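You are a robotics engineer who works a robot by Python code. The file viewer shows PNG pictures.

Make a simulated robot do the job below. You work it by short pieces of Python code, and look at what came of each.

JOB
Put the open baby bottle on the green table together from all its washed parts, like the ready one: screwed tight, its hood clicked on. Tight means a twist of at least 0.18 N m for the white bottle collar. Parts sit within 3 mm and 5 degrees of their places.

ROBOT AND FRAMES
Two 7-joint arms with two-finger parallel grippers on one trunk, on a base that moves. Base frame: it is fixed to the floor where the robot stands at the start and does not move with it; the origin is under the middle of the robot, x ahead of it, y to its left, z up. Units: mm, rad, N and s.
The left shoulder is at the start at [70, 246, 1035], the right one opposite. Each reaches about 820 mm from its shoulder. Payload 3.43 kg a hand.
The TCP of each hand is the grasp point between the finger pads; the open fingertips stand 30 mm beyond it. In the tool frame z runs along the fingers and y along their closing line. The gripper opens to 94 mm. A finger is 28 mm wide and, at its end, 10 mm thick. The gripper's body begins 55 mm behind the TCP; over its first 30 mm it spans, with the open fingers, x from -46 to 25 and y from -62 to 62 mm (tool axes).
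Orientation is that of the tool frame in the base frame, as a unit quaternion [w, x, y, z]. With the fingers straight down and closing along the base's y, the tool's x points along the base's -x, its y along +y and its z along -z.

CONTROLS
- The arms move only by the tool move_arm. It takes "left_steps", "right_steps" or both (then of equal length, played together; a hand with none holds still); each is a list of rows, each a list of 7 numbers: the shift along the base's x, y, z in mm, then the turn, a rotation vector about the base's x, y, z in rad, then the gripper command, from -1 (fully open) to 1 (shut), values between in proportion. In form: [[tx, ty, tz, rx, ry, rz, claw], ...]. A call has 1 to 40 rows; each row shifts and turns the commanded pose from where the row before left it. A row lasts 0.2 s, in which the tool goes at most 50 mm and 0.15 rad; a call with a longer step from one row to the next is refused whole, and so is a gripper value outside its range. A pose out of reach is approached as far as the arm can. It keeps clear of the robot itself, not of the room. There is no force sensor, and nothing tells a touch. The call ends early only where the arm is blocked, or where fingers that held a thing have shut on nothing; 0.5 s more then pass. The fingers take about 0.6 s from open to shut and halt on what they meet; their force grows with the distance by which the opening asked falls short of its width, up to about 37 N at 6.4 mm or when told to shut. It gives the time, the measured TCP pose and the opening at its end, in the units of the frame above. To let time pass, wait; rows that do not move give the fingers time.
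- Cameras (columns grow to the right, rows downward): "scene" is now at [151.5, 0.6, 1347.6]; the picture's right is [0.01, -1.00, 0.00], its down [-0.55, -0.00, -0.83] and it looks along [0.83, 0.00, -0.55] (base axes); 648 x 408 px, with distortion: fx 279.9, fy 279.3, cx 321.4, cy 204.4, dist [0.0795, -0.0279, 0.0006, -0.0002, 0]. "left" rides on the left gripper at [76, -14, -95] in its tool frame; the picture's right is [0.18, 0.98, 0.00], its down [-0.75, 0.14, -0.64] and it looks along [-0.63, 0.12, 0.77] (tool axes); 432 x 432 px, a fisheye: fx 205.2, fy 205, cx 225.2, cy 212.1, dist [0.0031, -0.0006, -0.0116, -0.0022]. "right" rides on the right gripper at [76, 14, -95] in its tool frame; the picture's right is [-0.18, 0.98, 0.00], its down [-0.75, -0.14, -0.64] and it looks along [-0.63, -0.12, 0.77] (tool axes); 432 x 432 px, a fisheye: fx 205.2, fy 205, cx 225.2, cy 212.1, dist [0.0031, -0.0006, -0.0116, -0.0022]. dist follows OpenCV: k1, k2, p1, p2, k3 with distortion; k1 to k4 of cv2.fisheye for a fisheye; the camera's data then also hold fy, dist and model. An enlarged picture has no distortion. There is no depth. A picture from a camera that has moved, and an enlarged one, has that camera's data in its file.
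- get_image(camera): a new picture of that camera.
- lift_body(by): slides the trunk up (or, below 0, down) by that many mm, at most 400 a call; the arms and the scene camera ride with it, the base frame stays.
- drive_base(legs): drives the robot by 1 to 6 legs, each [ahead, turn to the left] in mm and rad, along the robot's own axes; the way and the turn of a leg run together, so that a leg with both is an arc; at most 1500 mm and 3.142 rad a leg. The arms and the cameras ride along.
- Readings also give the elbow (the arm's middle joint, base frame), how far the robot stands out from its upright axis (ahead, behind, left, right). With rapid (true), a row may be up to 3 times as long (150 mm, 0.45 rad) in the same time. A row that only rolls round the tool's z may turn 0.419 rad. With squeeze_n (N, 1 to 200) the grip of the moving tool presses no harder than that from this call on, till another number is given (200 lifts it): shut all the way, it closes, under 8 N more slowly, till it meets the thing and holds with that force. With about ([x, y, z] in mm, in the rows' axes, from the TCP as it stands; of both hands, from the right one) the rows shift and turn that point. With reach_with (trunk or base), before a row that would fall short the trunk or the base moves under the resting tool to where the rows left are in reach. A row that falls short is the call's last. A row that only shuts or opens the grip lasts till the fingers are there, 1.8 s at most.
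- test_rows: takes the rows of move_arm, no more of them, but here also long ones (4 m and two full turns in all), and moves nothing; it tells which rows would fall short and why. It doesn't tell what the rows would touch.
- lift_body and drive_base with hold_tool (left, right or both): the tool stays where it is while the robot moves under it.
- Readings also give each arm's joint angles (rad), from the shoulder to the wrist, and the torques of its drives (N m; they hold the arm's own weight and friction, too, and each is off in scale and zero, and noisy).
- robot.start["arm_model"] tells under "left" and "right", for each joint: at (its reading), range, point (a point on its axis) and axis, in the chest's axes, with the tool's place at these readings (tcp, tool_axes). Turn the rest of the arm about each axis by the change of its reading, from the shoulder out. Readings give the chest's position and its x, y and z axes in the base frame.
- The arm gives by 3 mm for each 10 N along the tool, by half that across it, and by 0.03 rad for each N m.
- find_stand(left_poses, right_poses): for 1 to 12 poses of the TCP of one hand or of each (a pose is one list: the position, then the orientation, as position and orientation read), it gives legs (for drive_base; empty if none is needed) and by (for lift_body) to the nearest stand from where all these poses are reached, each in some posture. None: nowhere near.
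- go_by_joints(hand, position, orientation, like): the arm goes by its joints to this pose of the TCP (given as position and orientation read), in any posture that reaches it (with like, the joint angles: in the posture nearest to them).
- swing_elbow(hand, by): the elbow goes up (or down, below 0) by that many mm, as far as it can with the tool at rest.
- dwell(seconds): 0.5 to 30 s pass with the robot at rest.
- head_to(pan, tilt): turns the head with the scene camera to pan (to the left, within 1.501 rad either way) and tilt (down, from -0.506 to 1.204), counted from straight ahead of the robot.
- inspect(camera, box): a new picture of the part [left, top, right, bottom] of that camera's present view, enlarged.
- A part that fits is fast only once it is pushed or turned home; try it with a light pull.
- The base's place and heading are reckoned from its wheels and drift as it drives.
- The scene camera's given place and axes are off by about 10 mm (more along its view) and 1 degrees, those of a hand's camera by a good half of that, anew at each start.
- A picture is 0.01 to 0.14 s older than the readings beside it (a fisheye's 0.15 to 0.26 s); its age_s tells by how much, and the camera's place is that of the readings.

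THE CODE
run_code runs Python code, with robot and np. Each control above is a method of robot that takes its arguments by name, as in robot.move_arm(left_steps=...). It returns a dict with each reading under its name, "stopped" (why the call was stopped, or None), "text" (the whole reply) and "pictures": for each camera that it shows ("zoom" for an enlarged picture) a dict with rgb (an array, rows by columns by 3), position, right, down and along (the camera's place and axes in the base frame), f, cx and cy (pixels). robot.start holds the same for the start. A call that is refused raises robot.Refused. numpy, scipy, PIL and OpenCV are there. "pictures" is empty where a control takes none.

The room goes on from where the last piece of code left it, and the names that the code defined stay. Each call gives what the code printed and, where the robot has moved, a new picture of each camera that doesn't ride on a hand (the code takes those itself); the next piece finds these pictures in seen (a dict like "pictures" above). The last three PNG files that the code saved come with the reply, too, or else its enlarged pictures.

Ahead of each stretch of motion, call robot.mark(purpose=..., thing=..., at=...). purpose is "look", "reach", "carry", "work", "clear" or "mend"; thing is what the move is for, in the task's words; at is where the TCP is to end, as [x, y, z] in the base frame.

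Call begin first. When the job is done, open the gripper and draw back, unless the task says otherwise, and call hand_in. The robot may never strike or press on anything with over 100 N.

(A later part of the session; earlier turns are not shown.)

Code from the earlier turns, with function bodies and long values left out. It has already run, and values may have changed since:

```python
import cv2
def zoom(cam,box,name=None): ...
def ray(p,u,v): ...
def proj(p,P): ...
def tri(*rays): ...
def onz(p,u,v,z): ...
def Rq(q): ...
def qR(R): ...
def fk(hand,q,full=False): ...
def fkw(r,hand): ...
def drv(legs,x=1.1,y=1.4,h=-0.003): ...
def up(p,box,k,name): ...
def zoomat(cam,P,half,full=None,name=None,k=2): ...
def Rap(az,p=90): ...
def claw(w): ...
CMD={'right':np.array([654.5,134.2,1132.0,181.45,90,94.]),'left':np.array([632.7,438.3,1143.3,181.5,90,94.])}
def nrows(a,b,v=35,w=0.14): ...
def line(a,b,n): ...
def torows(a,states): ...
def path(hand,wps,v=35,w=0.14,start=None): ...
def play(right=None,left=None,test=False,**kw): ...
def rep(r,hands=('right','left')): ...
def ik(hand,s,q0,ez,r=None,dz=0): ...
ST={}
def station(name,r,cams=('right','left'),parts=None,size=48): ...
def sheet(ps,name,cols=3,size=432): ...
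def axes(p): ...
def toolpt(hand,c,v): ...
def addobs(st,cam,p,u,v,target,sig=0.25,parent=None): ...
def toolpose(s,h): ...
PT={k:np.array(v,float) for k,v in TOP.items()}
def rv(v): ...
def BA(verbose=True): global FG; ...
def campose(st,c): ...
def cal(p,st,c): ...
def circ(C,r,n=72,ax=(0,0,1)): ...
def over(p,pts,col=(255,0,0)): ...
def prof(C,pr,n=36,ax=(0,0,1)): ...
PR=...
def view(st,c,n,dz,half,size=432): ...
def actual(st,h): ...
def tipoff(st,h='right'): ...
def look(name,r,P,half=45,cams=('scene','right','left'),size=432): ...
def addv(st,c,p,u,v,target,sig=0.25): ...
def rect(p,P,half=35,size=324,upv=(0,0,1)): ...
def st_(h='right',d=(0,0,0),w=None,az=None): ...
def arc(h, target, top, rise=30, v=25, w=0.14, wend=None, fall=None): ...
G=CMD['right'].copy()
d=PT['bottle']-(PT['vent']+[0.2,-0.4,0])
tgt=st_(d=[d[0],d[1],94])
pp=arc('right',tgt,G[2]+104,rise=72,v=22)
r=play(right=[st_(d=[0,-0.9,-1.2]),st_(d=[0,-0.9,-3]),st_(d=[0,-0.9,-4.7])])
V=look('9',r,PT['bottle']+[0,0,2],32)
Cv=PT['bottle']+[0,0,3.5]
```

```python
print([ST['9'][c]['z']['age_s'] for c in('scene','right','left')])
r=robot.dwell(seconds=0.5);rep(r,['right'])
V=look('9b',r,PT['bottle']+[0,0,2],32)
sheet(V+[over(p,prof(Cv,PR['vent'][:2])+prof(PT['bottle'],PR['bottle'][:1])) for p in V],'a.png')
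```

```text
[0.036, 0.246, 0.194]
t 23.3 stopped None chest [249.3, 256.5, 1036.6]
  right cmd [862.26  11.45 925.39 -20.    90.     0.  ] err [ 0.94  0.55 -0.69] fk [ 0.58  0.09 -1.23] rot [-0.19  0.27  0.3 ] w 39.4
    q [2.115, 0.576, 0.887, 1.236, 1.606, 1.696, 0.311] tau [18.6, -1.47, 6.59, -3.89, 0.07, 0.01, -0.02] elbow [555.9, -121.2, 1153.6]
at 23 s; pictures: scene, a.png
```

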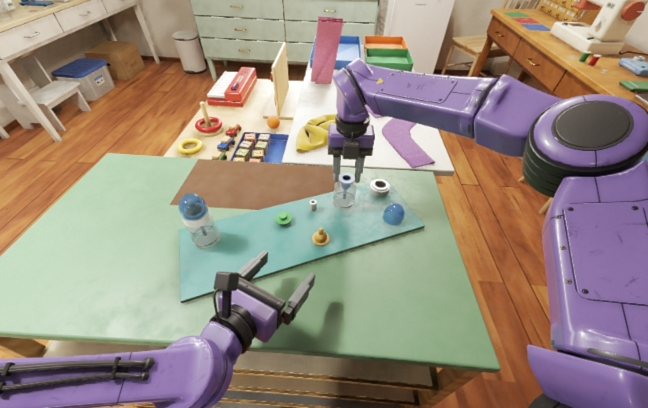

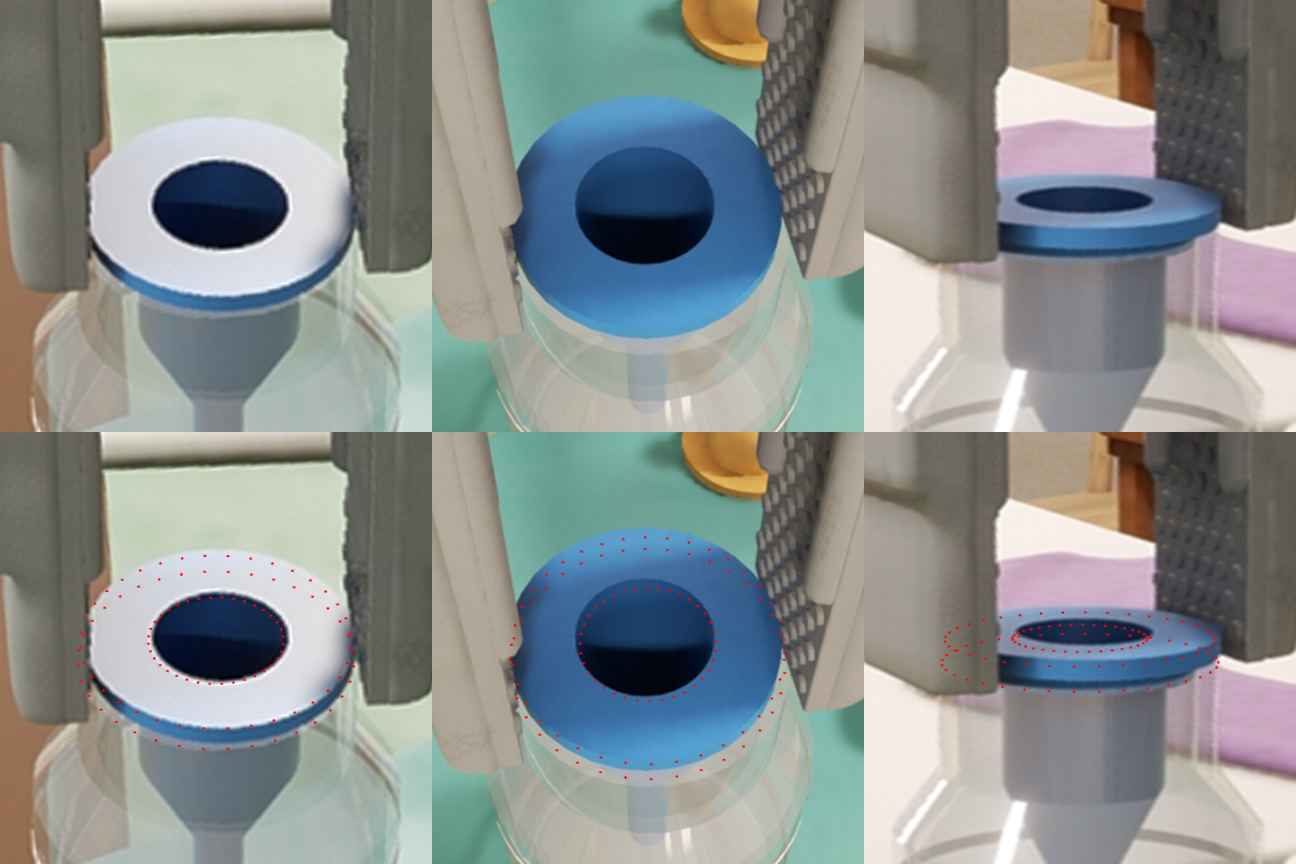

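```python
robot.mark(purpose='clear',thing='blue vent tube',at=(CMD['right'][:3]+[0,0,18]).tolist())
r=play(right=[st_(d=[0.1,0.3,-0.9]),st_(d=[0.1,0.3,-0.9],w=52),st_(d=[0.1,0.3,6],w=52),st_(d=[0.1,0.3,18],w=52),st_(d=[0.1,0.3,18],w=52),st_(d=[0.1,0.3,18],w=52)])
V=look('10',r,PT['bottle']+[0,0,2],32)
Cv=PT['bottle']+[0,0,2.5]
sheet(V+[over(p,prof(Cv,PR['vent'][:2])+prof(PT['bottle'],PR['bottle'][:1])) for p in V],'a.png')
```

```text
t 24.8 stopped None chest [249.4, 256.4, 1036.6]
  right cmd [862.36  11.75 943.39 -20.    90.    52.  ] err [-0.16 -0.45 -0.39] fk [ 0.09 -0.36  0.31] rot [-0.07  0.25  0.3 ] w 52.1
    q [2.147, 0.567, 0.885, 1.22, 1.607, 1.74, 0.283] tau [18.89, -2.41, 6.2, -4.34, 0.05, 0.14, -0.1] elbow [554.6, -118.6, 1160.4]
at 25 s; pictures: scene, a.png
```

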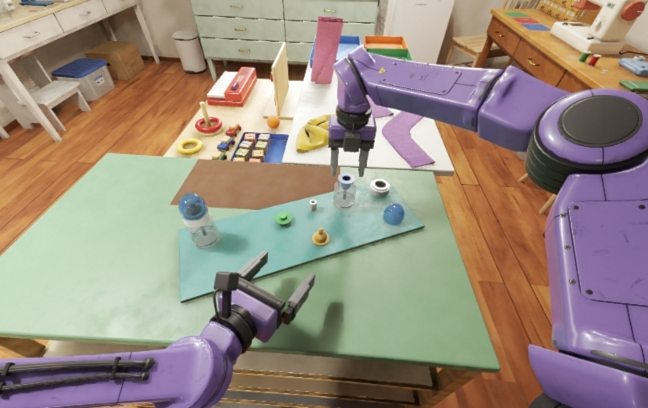

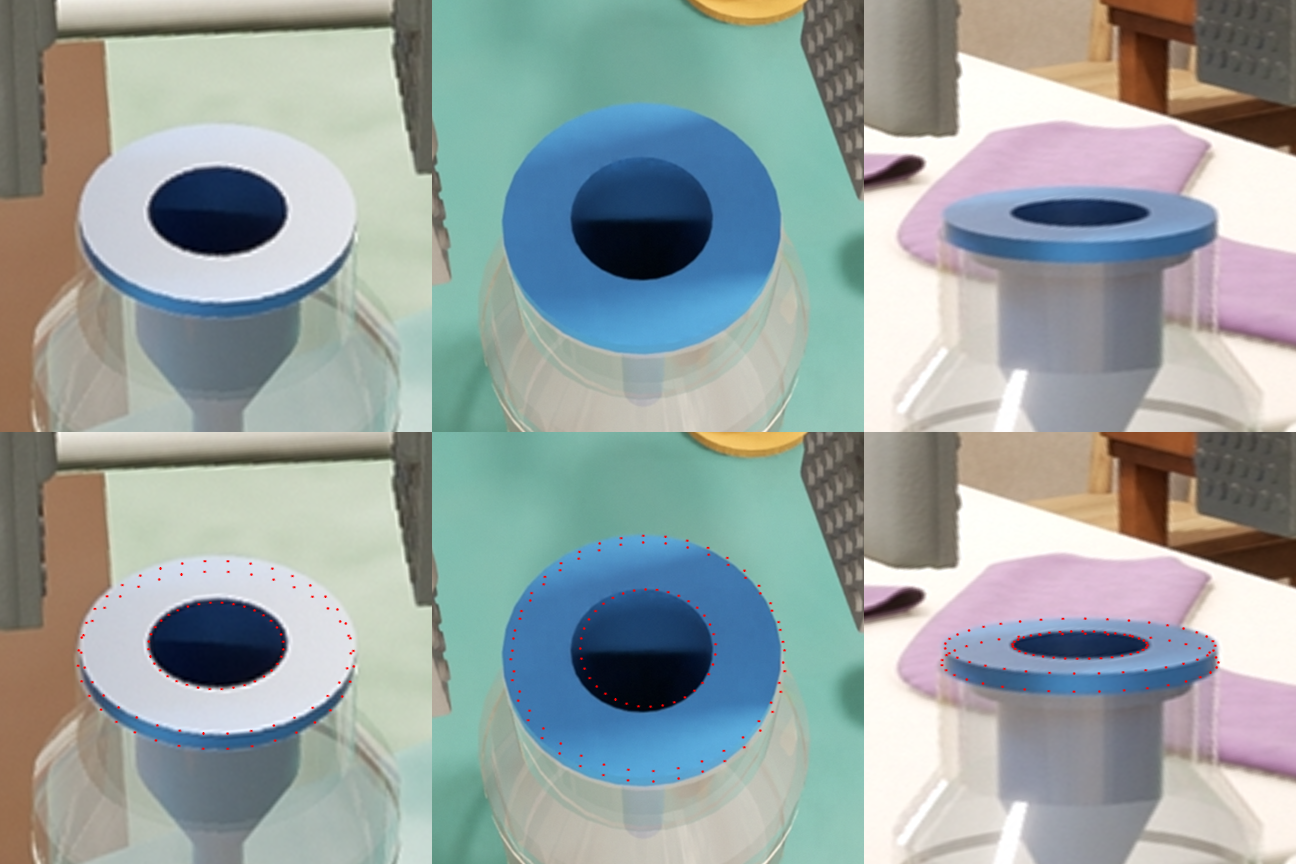

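```python
PT['v2']=PT['bottle']+[0,0,2.5]
addv('10','scene',V[0],218,210.5,'v2');addv('10','right',V[1],641.5-432,217,'v2');addv('10','left',V[2],1079.5-864,212,'v2')
off=np.array([0.5,0.1,-0.8])
T=np.array([849.6,175.9,851.0])-off
robot.mark(purpose='reach',thing='green vent insert',at=T.tolist())
def hold(st,n=2): return st+[st[-1].copy() for _ in range(n)]
pp=arc('right',[*T,-20,90,34],CMD['right'][2],v=26,fall=25)
print(play(right=pp,test=True))
r=play(right=hold(pp))
V=look('11',r,PT['green']+[0,0,-5],32)
sheet(V+[over(p,prof(PT['green'],PR['green'][:3])) for p in V],'a.png');print(tipoff('11'))
```

```text
every row is in reach
t 27.5 stopped None chest [250.7, 256.4, 1036.0]
  right cmd [849.1 175.8 851.8 -20.   90.   34. ] err [ 0.1  0.8 -0.8] fk [1.54 0.06 1.11] rot [-0.23  0.04  0.19] w 34.5
    q [1.939, 0.267, 0.983, 1.203, 1.649, 1.527, 0.675] tau [19.49, 1.64, 6.42, -3.65, -0.03, -0.09, 0.06] elbow [600.5, -30.5, 1121.5]
[0.3  0.55 0.15]
at 28 s; pictures: scene, a.png
```

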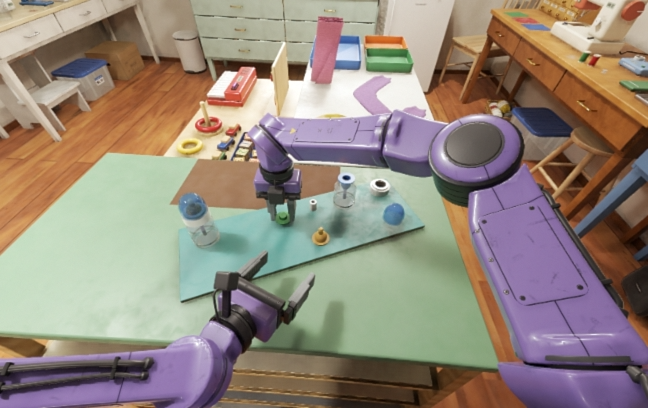

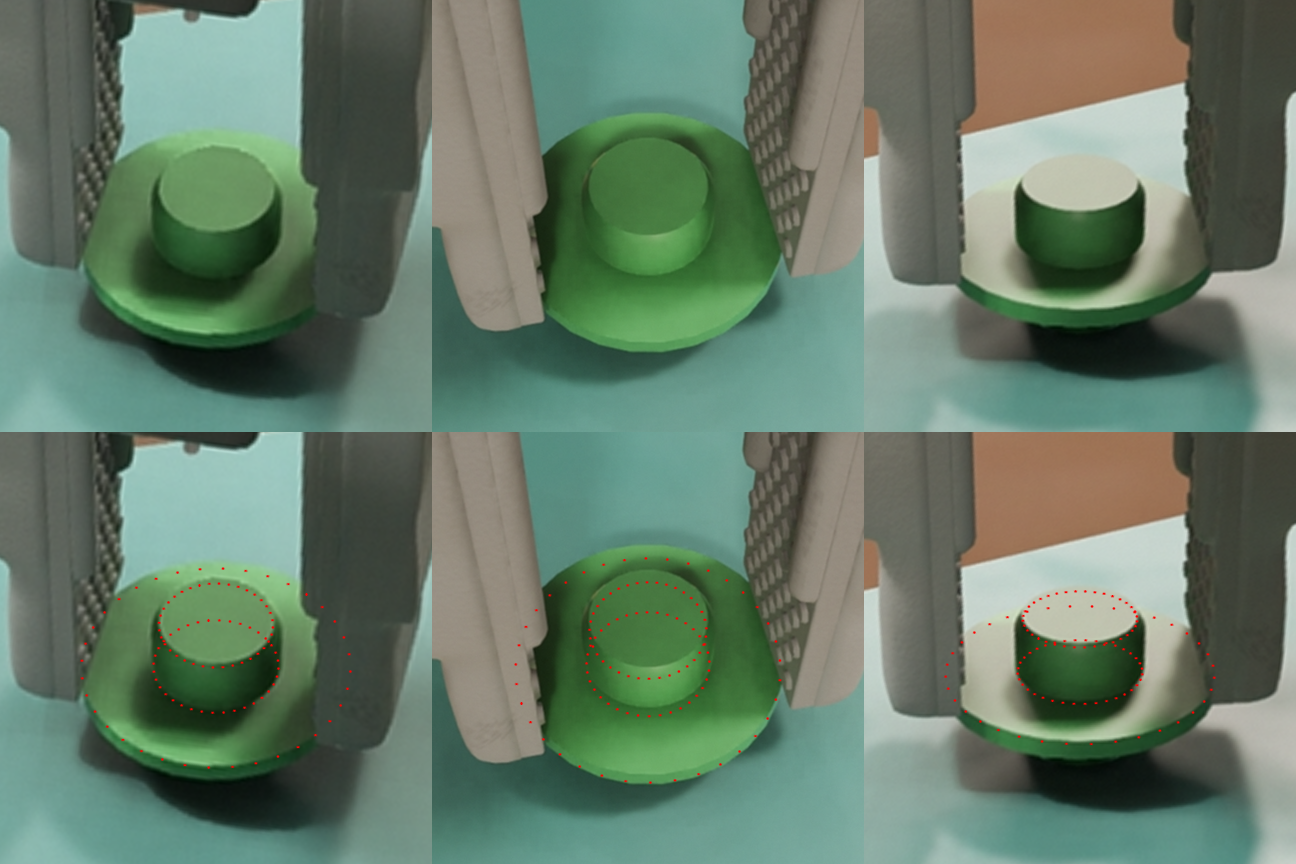

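```python
addv('11','scene',V[0],217,189,'green');addv('11','right',V[1],648-432,186,'green');addv('11','left',V[2],1080-864,183,'green')
addv('11','scene',V[0],76,268,('right',-1,-1),.4);addv('11','right',V[1],543-432,322,('right',1,1));addv('11','right',V[1],792-432,277,('right',1,-1));addv('11','left',V[2],958-864,284,('right',-1,-1),.4)
r=play(right=[st_(w=0)],squeeze_n=7.5)
if 15<r['right_gripper_width']<22:
    G=CMD['right'].copy()
    tgt=np.array([862.36,11.8,G[2]+92,-20,90,0]);pp=arc('right',tgt,G[2]+110,rise=50,v=26,fall=4)
    print(np.array(pp)[:,:3])
    robot.mark(purpose='carry',thing='green vent insert',at=[862.4,11.8,G[2]+79])
    r=play(right=hold(pp))
    V=look('12',r,PT['bottle']+[0,0,10],32)
    Cg=PT['bottle']+[0,0,828.8+92-893.7]
    sheet(V+[over(p,prof(Cg,PR['green'])+prof(PT['v2'],PR['vent'][:2])) for p in V],'a.png')
```

```text
t 29.1 stopped None chest [250.6, 256.4, 1036.0]
  right cmd [849.1 175.8 851.8 -20.   90.    0. ] err [ 0.4  1.1 -1. ] fk [1.47 0.42 0.63] rot [-0.09  0.13  0.19] w 18.6
    q [1.937, 0.265, 0.983, 1.199, 1.651, 1.529, 0.675] tau [19.68, 1.08, 6.26, -3.89, -0.03, 0.0, -0.06] elbow [598.4, -31.0, 1122.9]
[[849.1  175.8  863.83]
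 [849.1  175.8  887.88]
 [849.14 175.29 911.92]
 [849.64 169.15 935.03]
 [850.91 153.38 952.72]
 [852.73 130.94 960.68]
 [854.66 107.02 961.8 ]
 [856.6   83.05 961.8 ]
 [858.54  59.07 961.8 ]
 [860.48  35.09 961.8 ]
 [862.23  13.37 955.6 ]
 [862.36  11.8  943.8 ]]
t 32.0 stopped None chest [250.7, 256.4, 1036.0]
  right cmd [862.36  11.8  943.8  -20.    90.     0.  ] err [-0.06  0.1  -1.2 ] fk [ 0.79 -0.74 -0.47] rot [-0.21  0.15  0.19] w 18.6
    q [2.15, 0.569, 0.883, 1.225, 1.607, 1.738, 0.286] tau [19.05, -1.88, 6.32, -3.94, -0.03, -0.06, -0.05] elbow [553.1, -120.2, 1160.1]
at 32 s; pictures: scene, a.png
```

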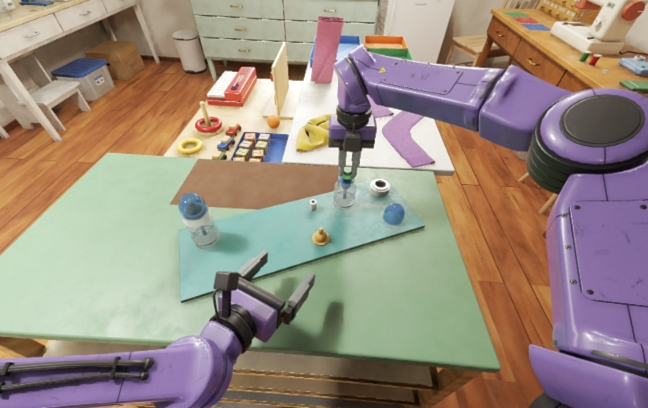

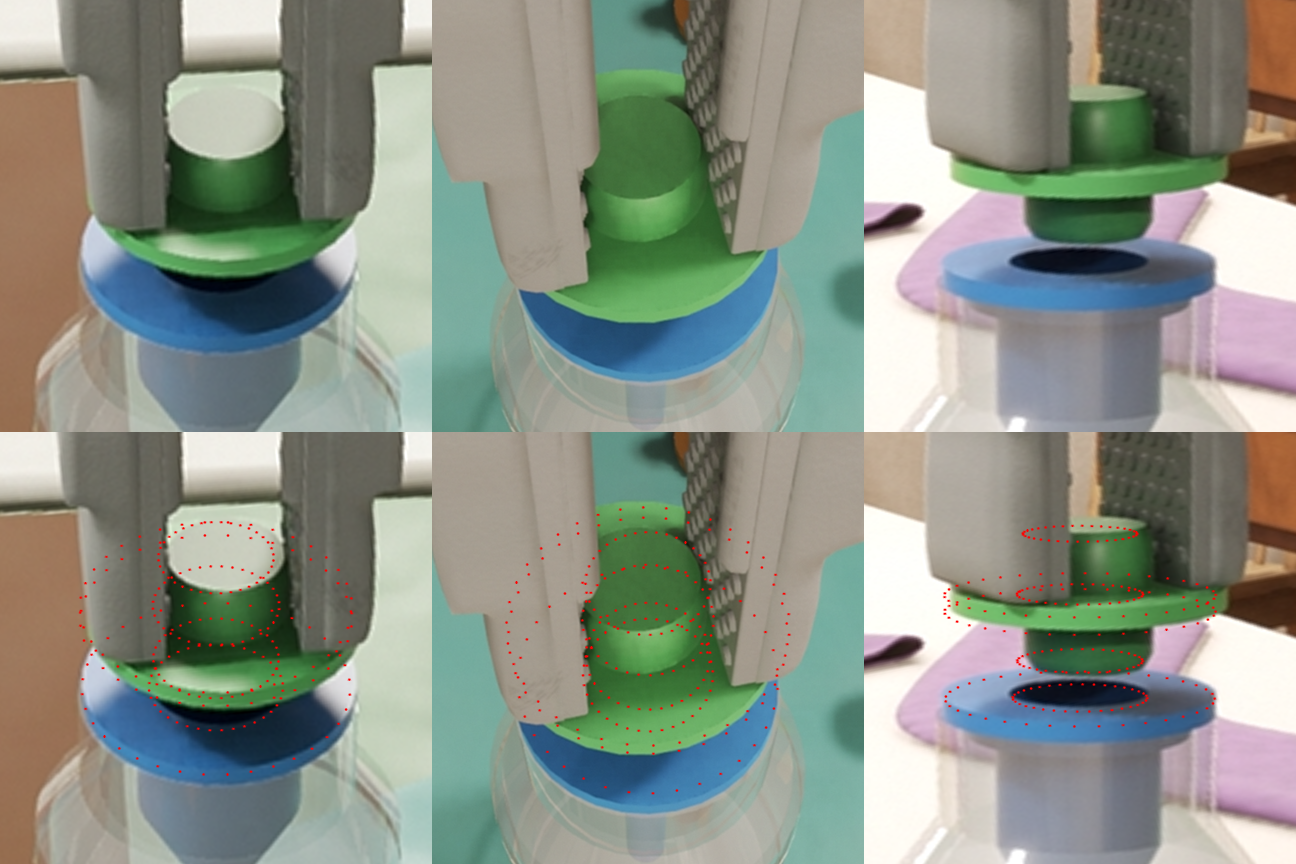

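```python
from scipy.ndimage import map_coordinates, gaussian_filter
from scipy.optimize import minimize
def edgepts(p,C,items):
    # items: ('c',r,dz,arc) arc: 'all'/'front'/'back'; ('s',r,z0,z1) side lines
    C=np.array(C,float);v=(p['position']-C)*[1,1,0];dh=np.linalg.norm(v);v/=dh;s=np.cross([0,0,1],v);U=[];N=[]
    for it in items:
        if it[0]=='c':
            a={'all':(-180,180),'front':(-88,88),'back':(92,268)}[it[3]]
            t=np.radians(np.linspace(*a,int(it[1]*np.radians(a[1]-a[0]))+4))
            cs=[C+[0,0,it[2]]+it[1]*(np.outer(np.cos(t),v)+np.outer(np.sin(t),s))]
        else:
            k=it[1]/dh;zz=np.linspace(it[2],it[3],int(abs(it[3]-it[2]))+3)
            cs=[C+it[1]*(k*v+sg*np.sqrt(1-k*k)*s)+np.outer(zz,[0,0,1]) for sg in(-1,1)]
        for P in cs:
            uv=proj(p,P);T=np.gradient(uv,axis=0);T/=np.linalg.norm(T,axis=1)[:,None];U.append(uv);N.append(np.stack([-T[:,1],T[:,0]],1))
    return np.vstack(U),np.vstack(N)
def fit2(p,C,items,rng=18):
    im=p['rgb'].astype(float);gx=gaussian_filter(im,(1.5,1.5,0),order=(0,1,0));gy=gaussian_filter(im,(1.5,1.5,0),order=(1,0,0))
    U,N=edgepts(p,C,items)
    def sc(d):
        d=np.atleast_2d(d);X=U[None,:,0]+d[:,:1];Y=U[None,:,1]+d[:,1:]
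        g=np.sqrt(sum((map_coordinates(gx[...,c],[Y,X],order=1)*N[:,0]+map_coordinates(gy[...,c],[Y,X],order=1)*N[:,1])**2 for c in range(3)))
        return -np.log1p(g/2).mean(1)
    g=np.mgrid[-rng:rng+1,-rng:rng+1].reshape(2,-1).T.astype(float);d=g[np.argmin(sc(g))]
    g=d+np.mgrid[-5:6,-5:6].reshape(2,-1).T/5;d=g[np.argmin(sc(g))]
    return d,U+d
def draw(p,U,col=(255,0,0)):
    q=dict(p);im=p['rgb'].copy()
    for u,v in U[::2]: cv2.circle(im,(int(round(u*16)),int(round(v*16))),10,col,-1,cv2.LINE_AA,4)
    q['rgb']=im;return q
def relfit(V,Cref,Iref,C,I,name='b.png'):
    rays=[];out=[]
    for p in V:
        d0,U0=fit2(p,Cref,Iref,12) if Iref else (np.zeros(2),np.zeros((0,2)))
        d1,U1=fit2(p,C,I);print('  ref',d0,'part',d1)
        rays.append(ray(p,*(proj(p,C)[0]+d1-d0)));out.append(draw(draw(p,U0,(255,255,0)),U1))
    sheet(out,name);P,e=tri(*rays);print('part-ref',P-Cref,'res',np.array(e));return P-Cref
Iv=[('c',20.2,0,'front'),('c',20.2,-2.5,'front'),('s',12.1,-10,-20),('c',10.2,0,'front')]
Ig=[('c',8.6,0,'all'),('s',9.6,-2,-7),('c',20.2,-9,'front'),('c',20.2,-11.5,'front')]
e=relfit(V,PT['v2'],Iv,Cg,Ig)
```

```text
ref [ 3.6 -5. ] part [ 9.8 -0.2]
  ref [-1.6 11.8] part [-10.  -2.]
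  ref [-0.4 -3.6] part [ 7.8 -7.4]
part-ref [-2.01  0.06 25.3 ] res [0.15 0.12 0.25]
at 32 s; pictures: b.png
```

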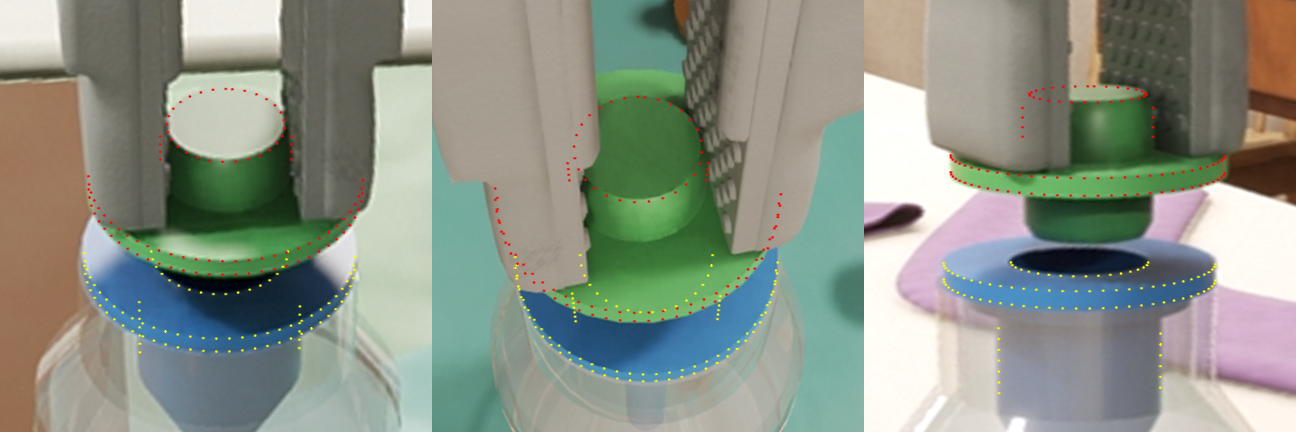

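```python
r=play(right=hold([st_(d=[1.9,.25,z]) for z in(-1.5,-4,-7,-10,-12,-13.6)]))
V=look('13',r,PT['bottle']+[0,0,6],32)
sheet(V,'a.png')
e=relfit(V,PT['v2'],[('c',20.2,-2.5,'front'),('c',20.2,0,'front'),('s',12.1,-10,-20),('s',20.8,-4,-16)],PT['v2']+[0,0,11.5],Ig)
```

```text
t 33.7 stopped None chest [250.4, 256.4, 1036.0]
  right cmd [864.26  12.05 930.2  -20.    90.     0.  ] err [ 1.44 -0.65 -1.1 ] fk [ 1.71 -0.72  1.03] rot [-0.11  0.02  0.19] w 18.6
    q [2.124, 0.569, 0.887, 1.222, 1.607, 1.709, 0.3] tau [17.2, -1.49, 5.89, -3.68, 0.05, 0.02, -0.02] elbow [559.3, -117.4, 1155.6]
  ref [ 1.4 -5.4] part [  0.4 -12.6]
  ref [-3.6 11. ] part [-7. 19.]
  ref [-1.8  2. ] part [-5.4 -3.4]
part-ref [ 1.29 -0.81 11.86] res [0.39 0.46 0.23]
at 34 s; pictures: scene, a.png, b.png
```

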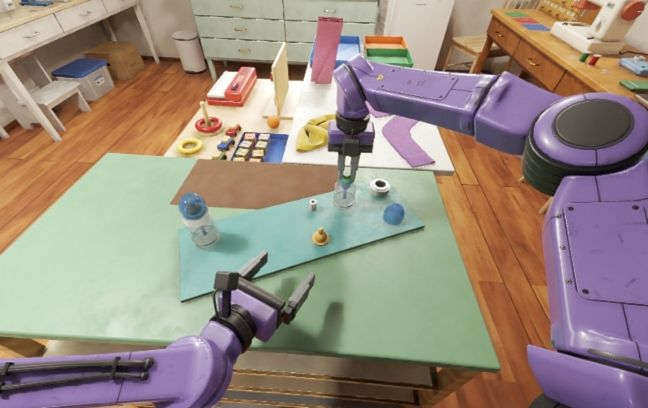

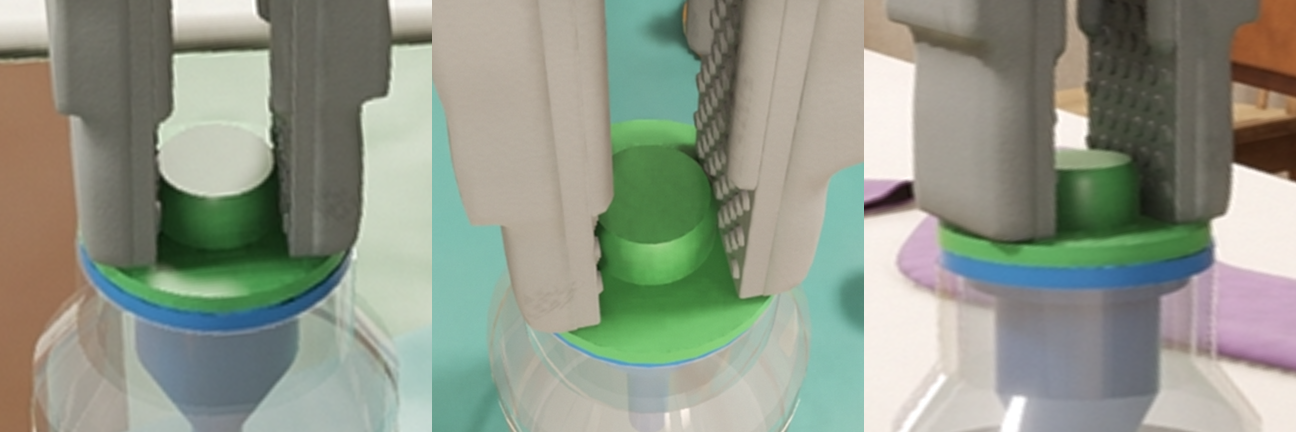

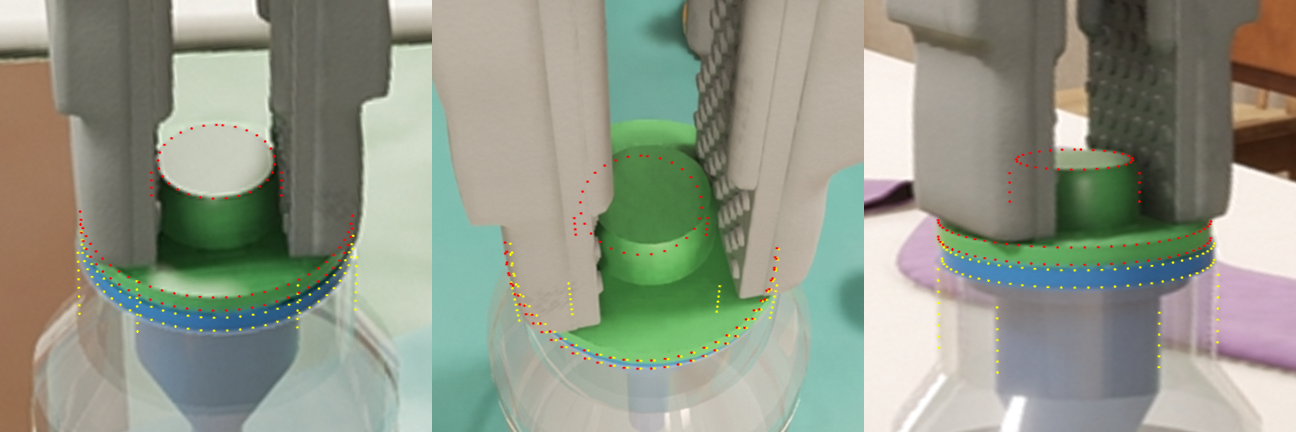

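```python
robot.mark(purpose='clear',thing='green vent insert',at=(CMD['right'][:3]+[0,0,22]).tolist())
r=play(right=[st_(w=34),st_(d=[0,0,7],w=36),st_(d=[0,0,20],w=40)])
T=np.array([769.6,105.0,844.5])-[1.0,0.1,-0.3]
robot.mark(purpose='reach',thing='teat',at=T.tolist())
pp=arc('right',[*T,-20,90,44],CMD['right'][2],v=26,fall=55)
r=play(right=hold(pp))
V=look('14',r,PT['teat']+[0,0,-22],32)
PR['teat']=[(3.8,-1),(5.8,-5),(14,-34.2),(20,-34.2),(20,-36.7)]
W=look('14',r,PT['bottle']+[0,0,6],32)
sheet([over(p,prof(PT['teat'],PR['teat'])) for p in V]+W,'a.png');print(tipoff('14'))
```

```text
t 35.2 stopped None chest [250.8, 256.2, 1036.0]
  right cmd [864.26  12.05 950.2  -20.    90.    40.  ] err [ 1.14  1.15 -0.9 ] fk [ 2.4  -1.83  0.58] rot [-0.02 -0.11  0.3 ] w 40.2
    q [2.154, 0.559, 0.885, 1.199, 1.609, 1.754, 0.267] tau [19.57, -2.04, 6.46, -3.91, 0.0, 0.01, -0.04] elbow [555.2, -115.4, 1161.0]
t 37.7 stopped None chest [249.7, 256.5, 1033.4]
  right cmd [768.6 104.9 844.8 -20.   90.   44. ] err [ 2.5 -0.2 -1.1] fk [ 0.64 -0.92 -2.2 ] rot [-0.15 -0.21  0.3 ] w 43.4
    q [2.096, 0.614, 0.909, 1.723, 1.557, 1.424, 0.855] tau [16.25, -0.87, 7.17, -3.01, -0.06, -0.13, -0.05] elbow [552.6, -126.6, 1142.0]
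[ 1.61 -1.09 -1.76]
at 38 s; pictures: scene, a.png
```

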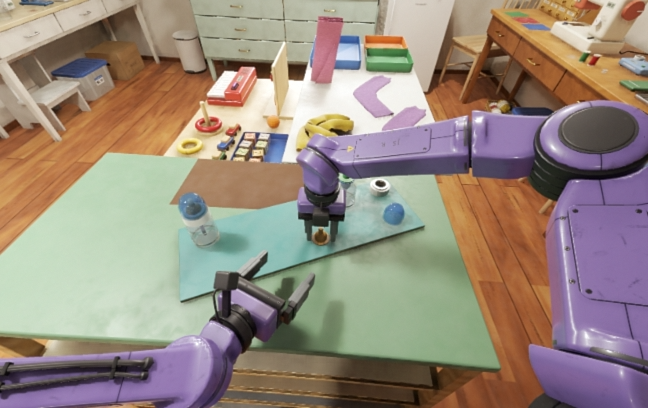

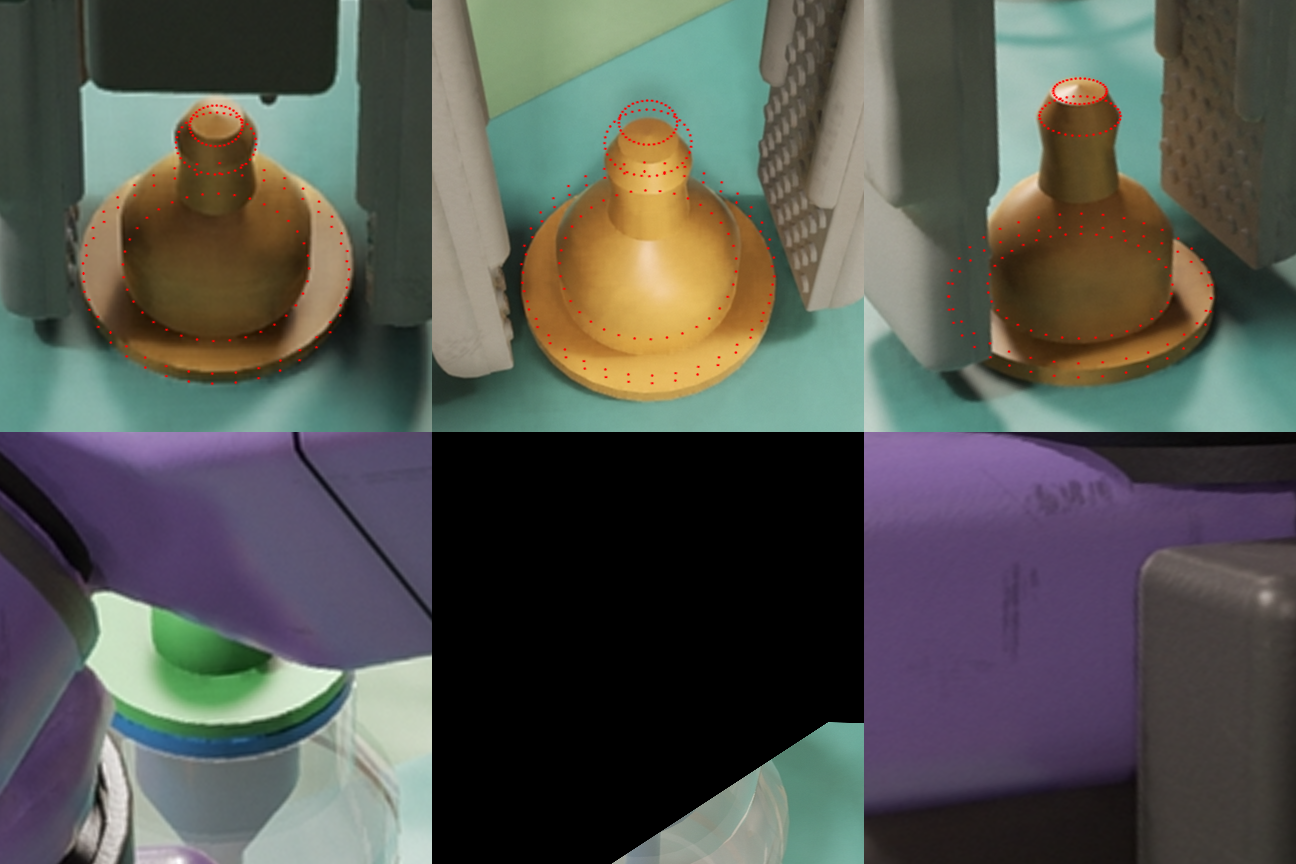

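```python
addv('14','scene',V[0],216,117,'teat');addv('14','right',V[1],648-432,138,'teat');addv('14','left',V[2],1079.5-864,87,'teat')
addv('14','scene',V[0],63,320,('right',-1,-1),.5);addv('14','scene',V[0],372,325,('right',-1,1),.5)
addv('14','right',V[1],513-432,367,('right',1,1));addv('14','right',V[1],809-432,311,('right',1,-1))
addv('14','left',V[2],1255-864,268,('right',-1,1),.4);addv('14','left',V[2],1163-864,189,('right',1,1),.4)
BA();print(actual('14','right'),tipoff('14'),tipoff('11'),tipoff('10'))
```

```text
cost 48.2529808635325 n 76 fg [13.51  0.94 30.03]
scene [-0.85 -3.95 -2.8   0.27  0.58 -0.59] [2.   2.7  1.65 0.24 0.18 0.12]
right [ 1.91 -2.34 -4.4   0.47 -0.08 -0.49] [0.27 0.33 0.65 0.08 0.09 0.09]
left [ 0.93  2.99 -3.86 -0.04  0.33  0.32] [0.31 0.36 0.6  0.09 0.09 0.07]
vent [867.28  95.01 877.54] [0.28 0.25 0.36]
green [849.32 175.92 829.03] [0.31 0.24 0.39]
teat [769.63 104.86 845.87] [0.25 0.23 0.38]
collar [882.09 -98.39 833.39] [0.5  0.72 0.61]
bottle [862.92  12.39 893.56] [0.43 0.43 0.5 ]
v2 [862.97  11.68 896.1 ] [0.58 0.53 0.66]
('1', 'left') [ 0.15  0.32  0.01  0.04 -0.02  0.05]
('1', 'right') [ 0.15 -0.13 -0.06 -0.03 -0.01 -0.05]
('1', 'scene') [ 0.08 -0.06 -0.06  0.   -0.01  0.  ]
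('10', 'left') [-0.14 -0.14  0.05 -0.   -0.01 -0.03]
('10', 'right') [ 0.19  0.21 -0.03  0.   -0.    0.  ]
('10', 'scene') [-0.05 -0.07 -0.02 -0.01  0.01 -0.02]
('11', 'left') [-0.05  0.05 -0.16  0.01  0.01  0.  ]
('11', 'right') [ 0.57 -0.38 -0.88 -0.01 -0.01  0.  ]
('11', 'scene') [-0.    0.04  0.    0.01 -0.    0.01]
('14', 'left') [-0.05 -0.07  0.17 -0.01 -0.01 -0.01]
('14', 'right') [-0.84  0.6   1.8   0.   -0.    0.  ]
('14', 'scene') [ 0.05 -0.05  0.04 -0.01 -0.02 -0.01]
('2', 'left') [ 0.06 -0.2   0.14 -0.03 -0.02 -0.02]
('2', 'right') [-0.25 -0.09  0.15 -0.01  0.02 -0.02]
('3', 'left') [ 0.02 -0.12  0.03  0.01 -0.04 -0.05]
('3', 'right') [-0.04 -0.13  0.04  0.    0.    0.08]
('4', 'left') [-0.13  0.05 -0.51  0.02  0.03 -0.02]
('4', 'right') [-0.01 -0.24 -0.54  0.01 -0.01  0.06]
('4', 'scene') [-0.05  0.02  0.02 -0.01  0.01 -0.01]
('5', 'left') [ 0.24 -0.08  0.26  0.   -0.02  0.02]
('5', 'right') [ 0.01  0.47  0.14 -0.   -0.   -0.01]
('5', 'scene') [-0.02  0.11  0.03  0.02 -0.    0.02]
[('4', 'right', ('right', -1, -1), 0.66), ('4', 'left', ('right', 1, 1), 0.55), ('4', 'left', ('left', -1, 1), 0.86), ('5', 'right', 'vent', 0.61)]
(array([769.34, 104.51, 844.84]), array([[ 0.94, -0.34,  0.  ],
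       [-0.34, -0.94, -0.  ],
       [ 0.  ,  0.  , -1.  ]])) [ 0.78 -0.48  0.04] [ 0.87  0.17 -0.72] [ 0.1  -0.49 -0.43]
at 38 s; pictures: none, as the robot has not moved
```

```python
r=play(right=[st_(w=0)],squeeze_n=7.5)
if 23<r['right_gripper_width']<31:
    G=CMD['right'].copy()
    tgt=np.array([862.7,12.0,G[2]+104,-20,90,0]);pp=arc('right',tgt,G[2]+120,rise=70,v=26,fall=4)
    robot.mark(purpose='carry',thing='teat',at=[862.7,12.0,G[2]+89.3])
    r=play(right=hold(pp))
    V=look('15',r,PT['bottle']+[0,0,20],40)
    sheet(V,'a.png')
    Is=[('c',20.2,2.5,'front'),('c',20.2,0,'front'),('c',20.2,-2.5,'front'),('s',12.1,-10,-20)]
    It=[('c',3.8,-1,'all'),('s',14,-27,-34),('c',14,-34.2,'front'),('c',20.1,-34.2,'front'),('c',20.1,-36.7,'front')]
    e=relfit(V,PT['v2'],Is,np.r_[PT['v2'][:2],845.9+104],It)
```

```text
t 39.3 stopped None chest [249.7, 256.5, 1033.4]
  right cmd [768.6 104.9 844.8 -20.   90.    0. ] err [ 3.  -0.2 -0.7] fk [ 1.48 -1.48 -1.68] rot [-0.02 -0.11  0.3 ] w 27.0
    q [2.096, 0.614, 0.909, 1.719, 1.559, 1.426, 0.852] tau [16.62, -1.38, 6.99, -3.47, 0.01, -0.02, -0.03] elbow [552.6, -126.6, 1142.0]
t 42.2 stopped None chest [249.7, 256.5, 1033.4]
  right cmd [862.7  12.  948.8 -20.   90.    0. ] err [-0.2  1.3 -1.2] fk [-0.15  0.88 -2.3 ] rot [-0.02 -0.11  0.3 ] w 27.0
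    q [2.164, 0.56, 0.873, 1.22, 1.621, 1.74, 0.281] tau [18.52, -2.17, 6.68, -4.52, -0.06, -0.12, -0.01] elbow [551.8, -116.8, 1161.6]
  ref [-2.8  3.2] part [-1.2 11. ]
  ref [7.6 4.4] part [ 2.4 -6.4]
  ref [-5.2  0.6] part [ 3.4 14.4]
part-ref [-2.4   0.61 52.61] res [1.01 0.59 1.21]
at 42 s; pictures: scene, a.png, b.png
```

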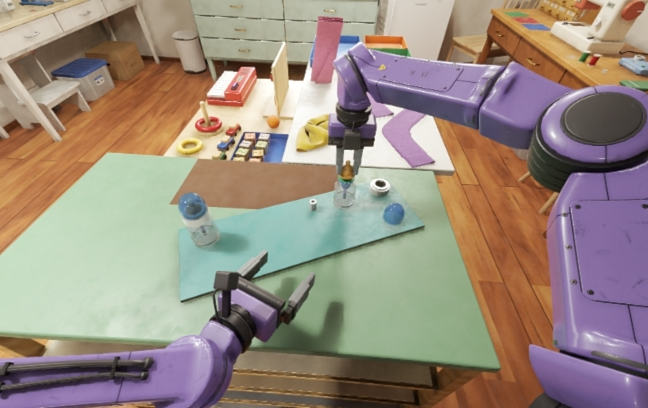

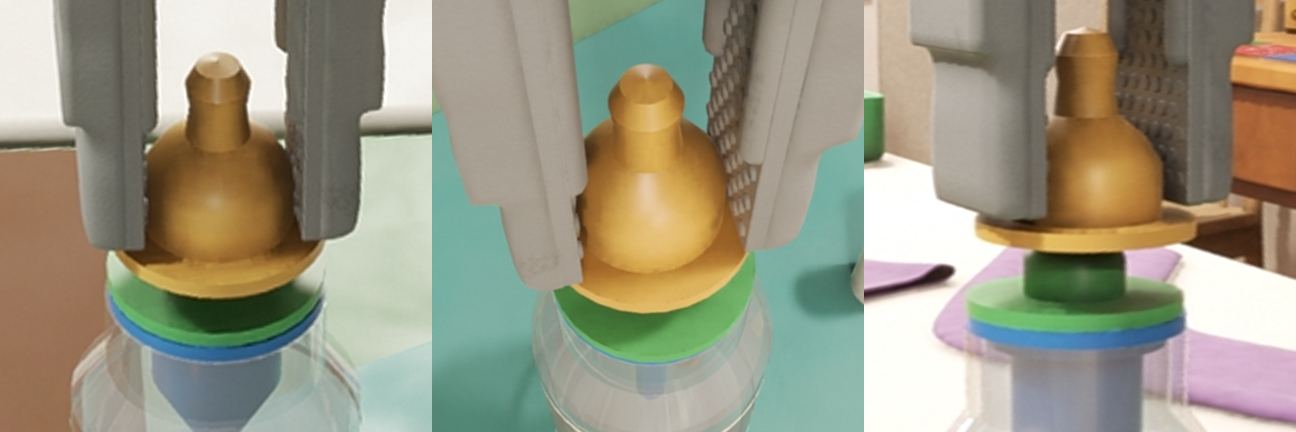

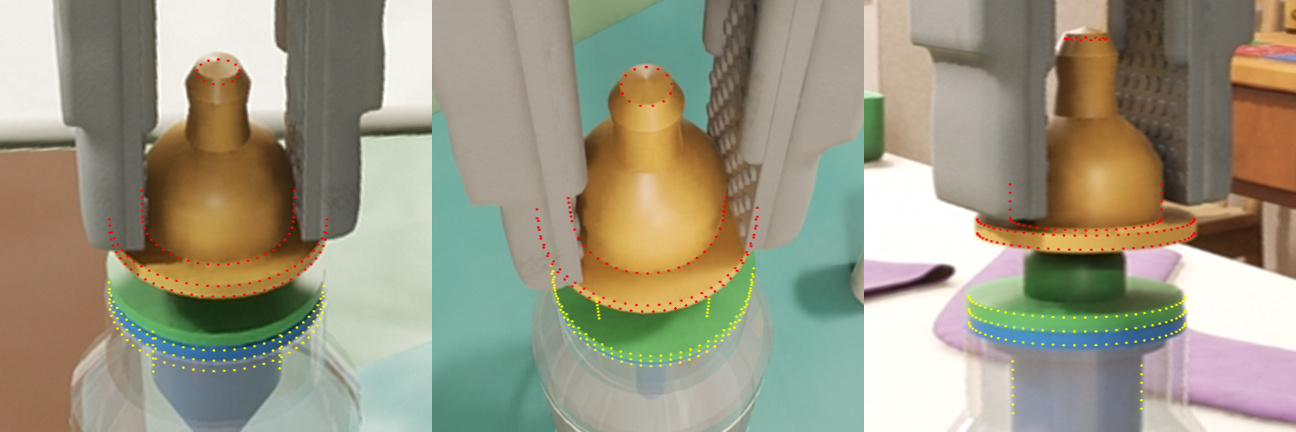

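```python
def relfit(V,Cref,Iref,C,I,name='b.png',init=None,rr=12):
    ra=[];rb=[];out=[]
    for i,p in enumerate(V):
        q=p
        if init is not None: q=dict(p);q['cx']+=init[i][0];q['cy']+=init[i][1]
        d0,U0=fit2(q,Cref,Iref,rr);d0=d0+(init[i] if init is not None else 0)
        d1,U1=fit2(p,C,I);print('  ref',d0,'part',d1)
        # treat the reference's shift as a shift of the camera
        k=np.linalg.norm(Cref-p['position'])/p['f'];sh=-(d0[0]*p['right']+d0[1]*p['down'])*k
        o,d=ray(p,*(proj(p,C)[0]+d1));ra.append((o+sh,d));out.append(draw(draw(p,U0,(255,255,0)),U1))
    sheet(out,name);P,e=tri(*ra);print('part-ref',P-Cref,'res',np.array(e));return P-Cref
r=robot.dwell(seconds=0.5);rep(r,['right'])
V=look('15b',r,PT['bottle']+[0,0,20],40);sheet(V,'a.png')
Ig2=[('s',9.6,4,9),('c',9.5,2.5,'front'),('c',20.2,2.5,'front'),('c',20.2,0,'front')]
e=relfit(V,PT['v2']+[0.8,0,0],Ig2,np.r_[PT['v2'][:2]+[-2,0.5],845.9+101.5],It,init=[(-2,-5),(7,1),(-3,0)],rr=5)
```

```text
t 42.7 stopped None chest [249.8, 256.5, 1033.4]
  right cmd [862.7  12.  948.8 -20.   90.    0. ] err [-0.1  1.5 -1.2] fk [-0.5   1.32 -2.74] rot [-0.02 -0.11  0.3 ] w 27.0
    q [2.164, 0.56, 0.873, 1.222, 1.621, 1.74, 0.283] tau [19.57, -1.87, 6.4, -3.8, -0.06, -0.02, -0.06] elbow [552.4, -116.7, 1162.9]
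  ref [-1.  -9.2] part [-4.2 -6.8]
  ref [ 3.8 -0.4] part [ 6.8 -2.8]
  ref [-3.8 -0.2] part [-6.4  1.4]
part-ref [-3.06  1.2  51.07] res [0.04 0.21 0.18]
at 43 s; pictures: scene, a.png, b.png
```

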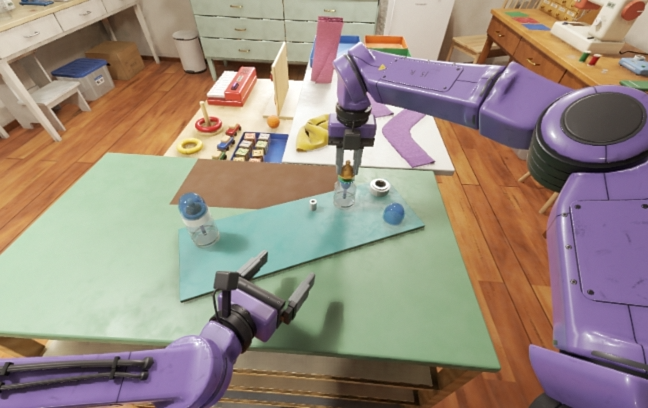

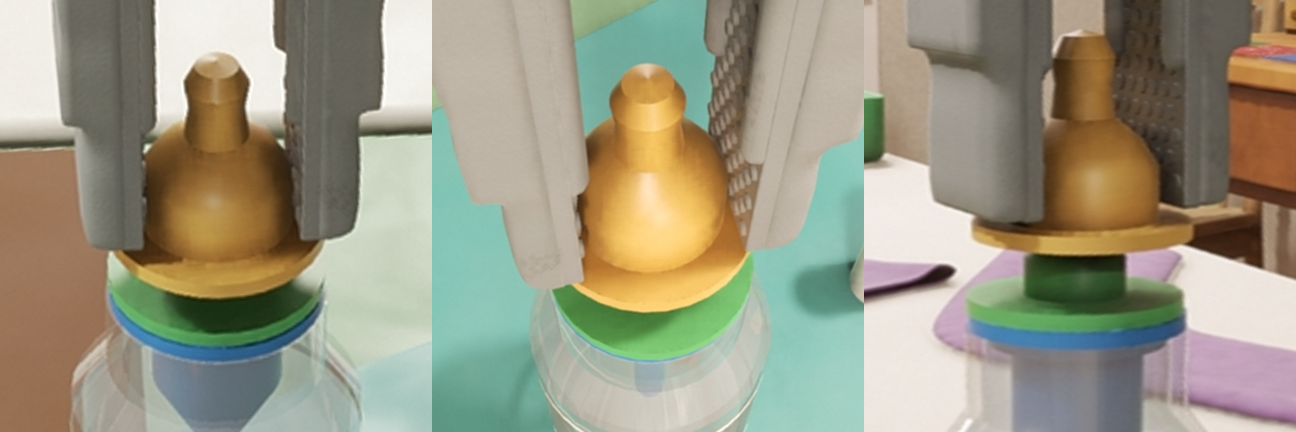

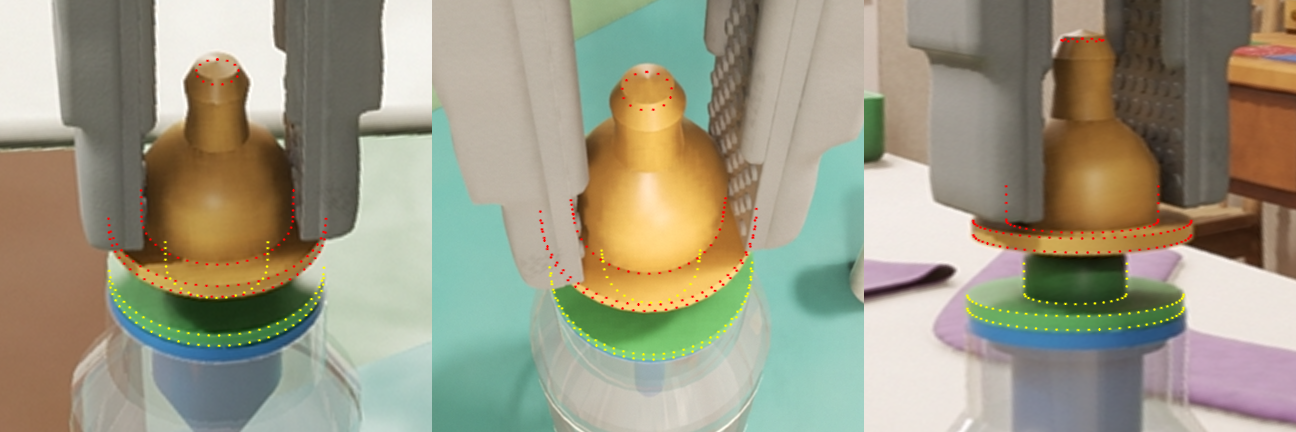

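```python
r=play(right=hold([st_(d=[2.0,-0.8,-0.8]),st_(d=[2.7,-1.1,-2.4])],3))
V=look('16',r,PT['bottle']+[0,0,20],40);sheet(V,'a.png')
e=relfit(V,PT['v2']+[0.8,0,0],Ig2,np.r_[PT['v2'][:2]+[0.8,0],845.9+99],It,init=[(-1,-8),(4,0),(-3,0)],rr=5)
```

```text
t 43.7 stopped None chest [249.8, 256.5, 1033.4]
  right cmd [865.4  10.9 946.4 -20.   90.    0. ] err [-0.  -0.5 -1.2] fk [ 0.14 -0.46 -2.14] rot [-0.02 -0.11  0.3 ] w 27.0
    q [2.155, 0.555, 0.871, 1.203, 1.621, 1.74, 0.271] tau [18.88, -1.46, 6.38, -4.3, 0.02, -0.06, -0.03] elbow [551.8, -114.6, 1162.6]
  ref [-0.8 -9.8] part [  2.4 -13.2]
  ref [0.2 1.6] part [-3.6  2.4]
  ref [-3.8 -0.2] part [-1.  -4.8]
part-ref [ 0.03 -0.72 49.4 ] res [0.16 0.13 0.21]
at 44 s; pictures: scene, a.png, b.png
```

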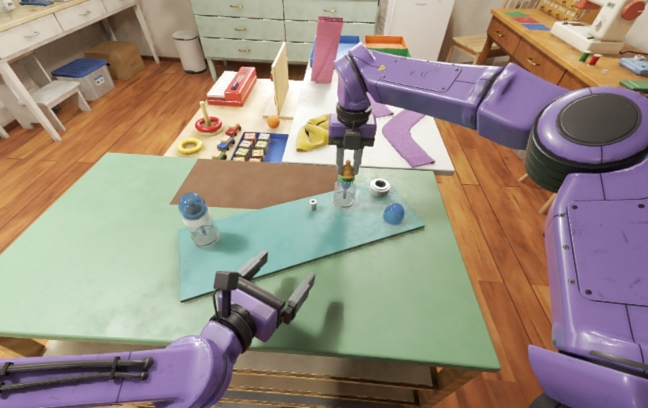

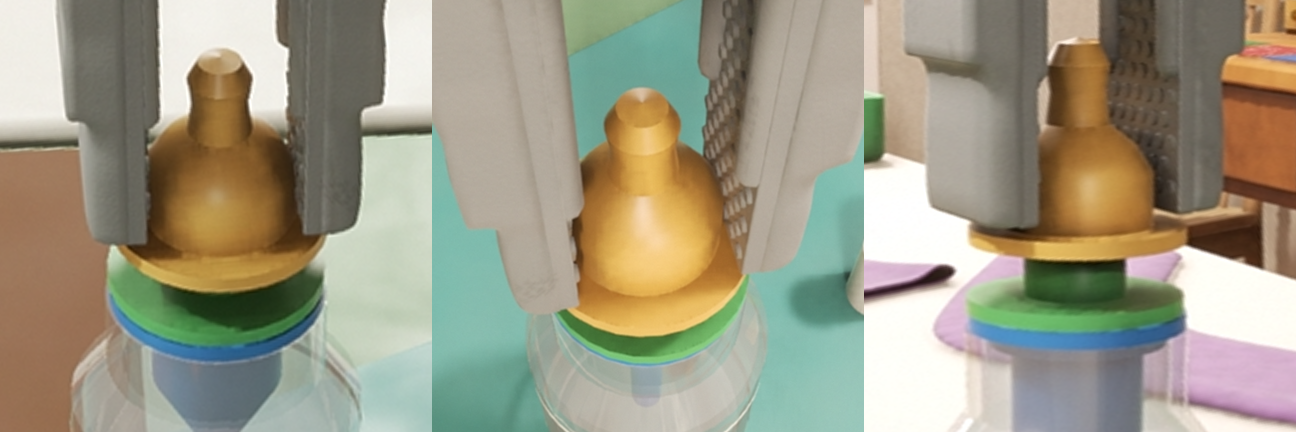

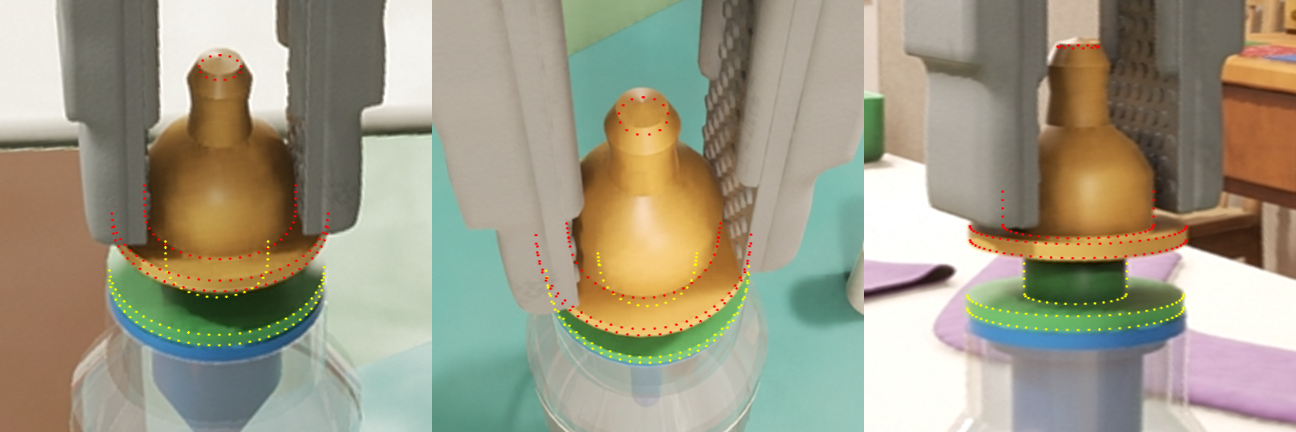

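```python
r=play(right=hold([st_(d=[-0.4,0.5,z]) for z in(-1.5,-4,-6.5,-8.5,-9.9)],3))
V=look('17',r,PT['bottle']+[0,0,15],36);sheet(V,'a.png')
```

```text
t 45.4 stopped None chest [249.7, 256.5, 1033.4]
  right cmd [865.   11.4 936.5 -20.   90.    0. ] err [ 1.3 -0.6 -1.2] fk [ 1.02 -0.63 -1.04] rot [-0.02 -0.11  0.3 ] w 27.0
    q [2.14, 0.559, 0.873, 1.21, 1.621, 1.719, 0.284] tau [19.27, -2.25, 6.62, -4.22, 0.05, 0.0, -0.02] elbow [560.0, -115.4, 1157.6]
at 45 s; pictures: scene, a.png
```

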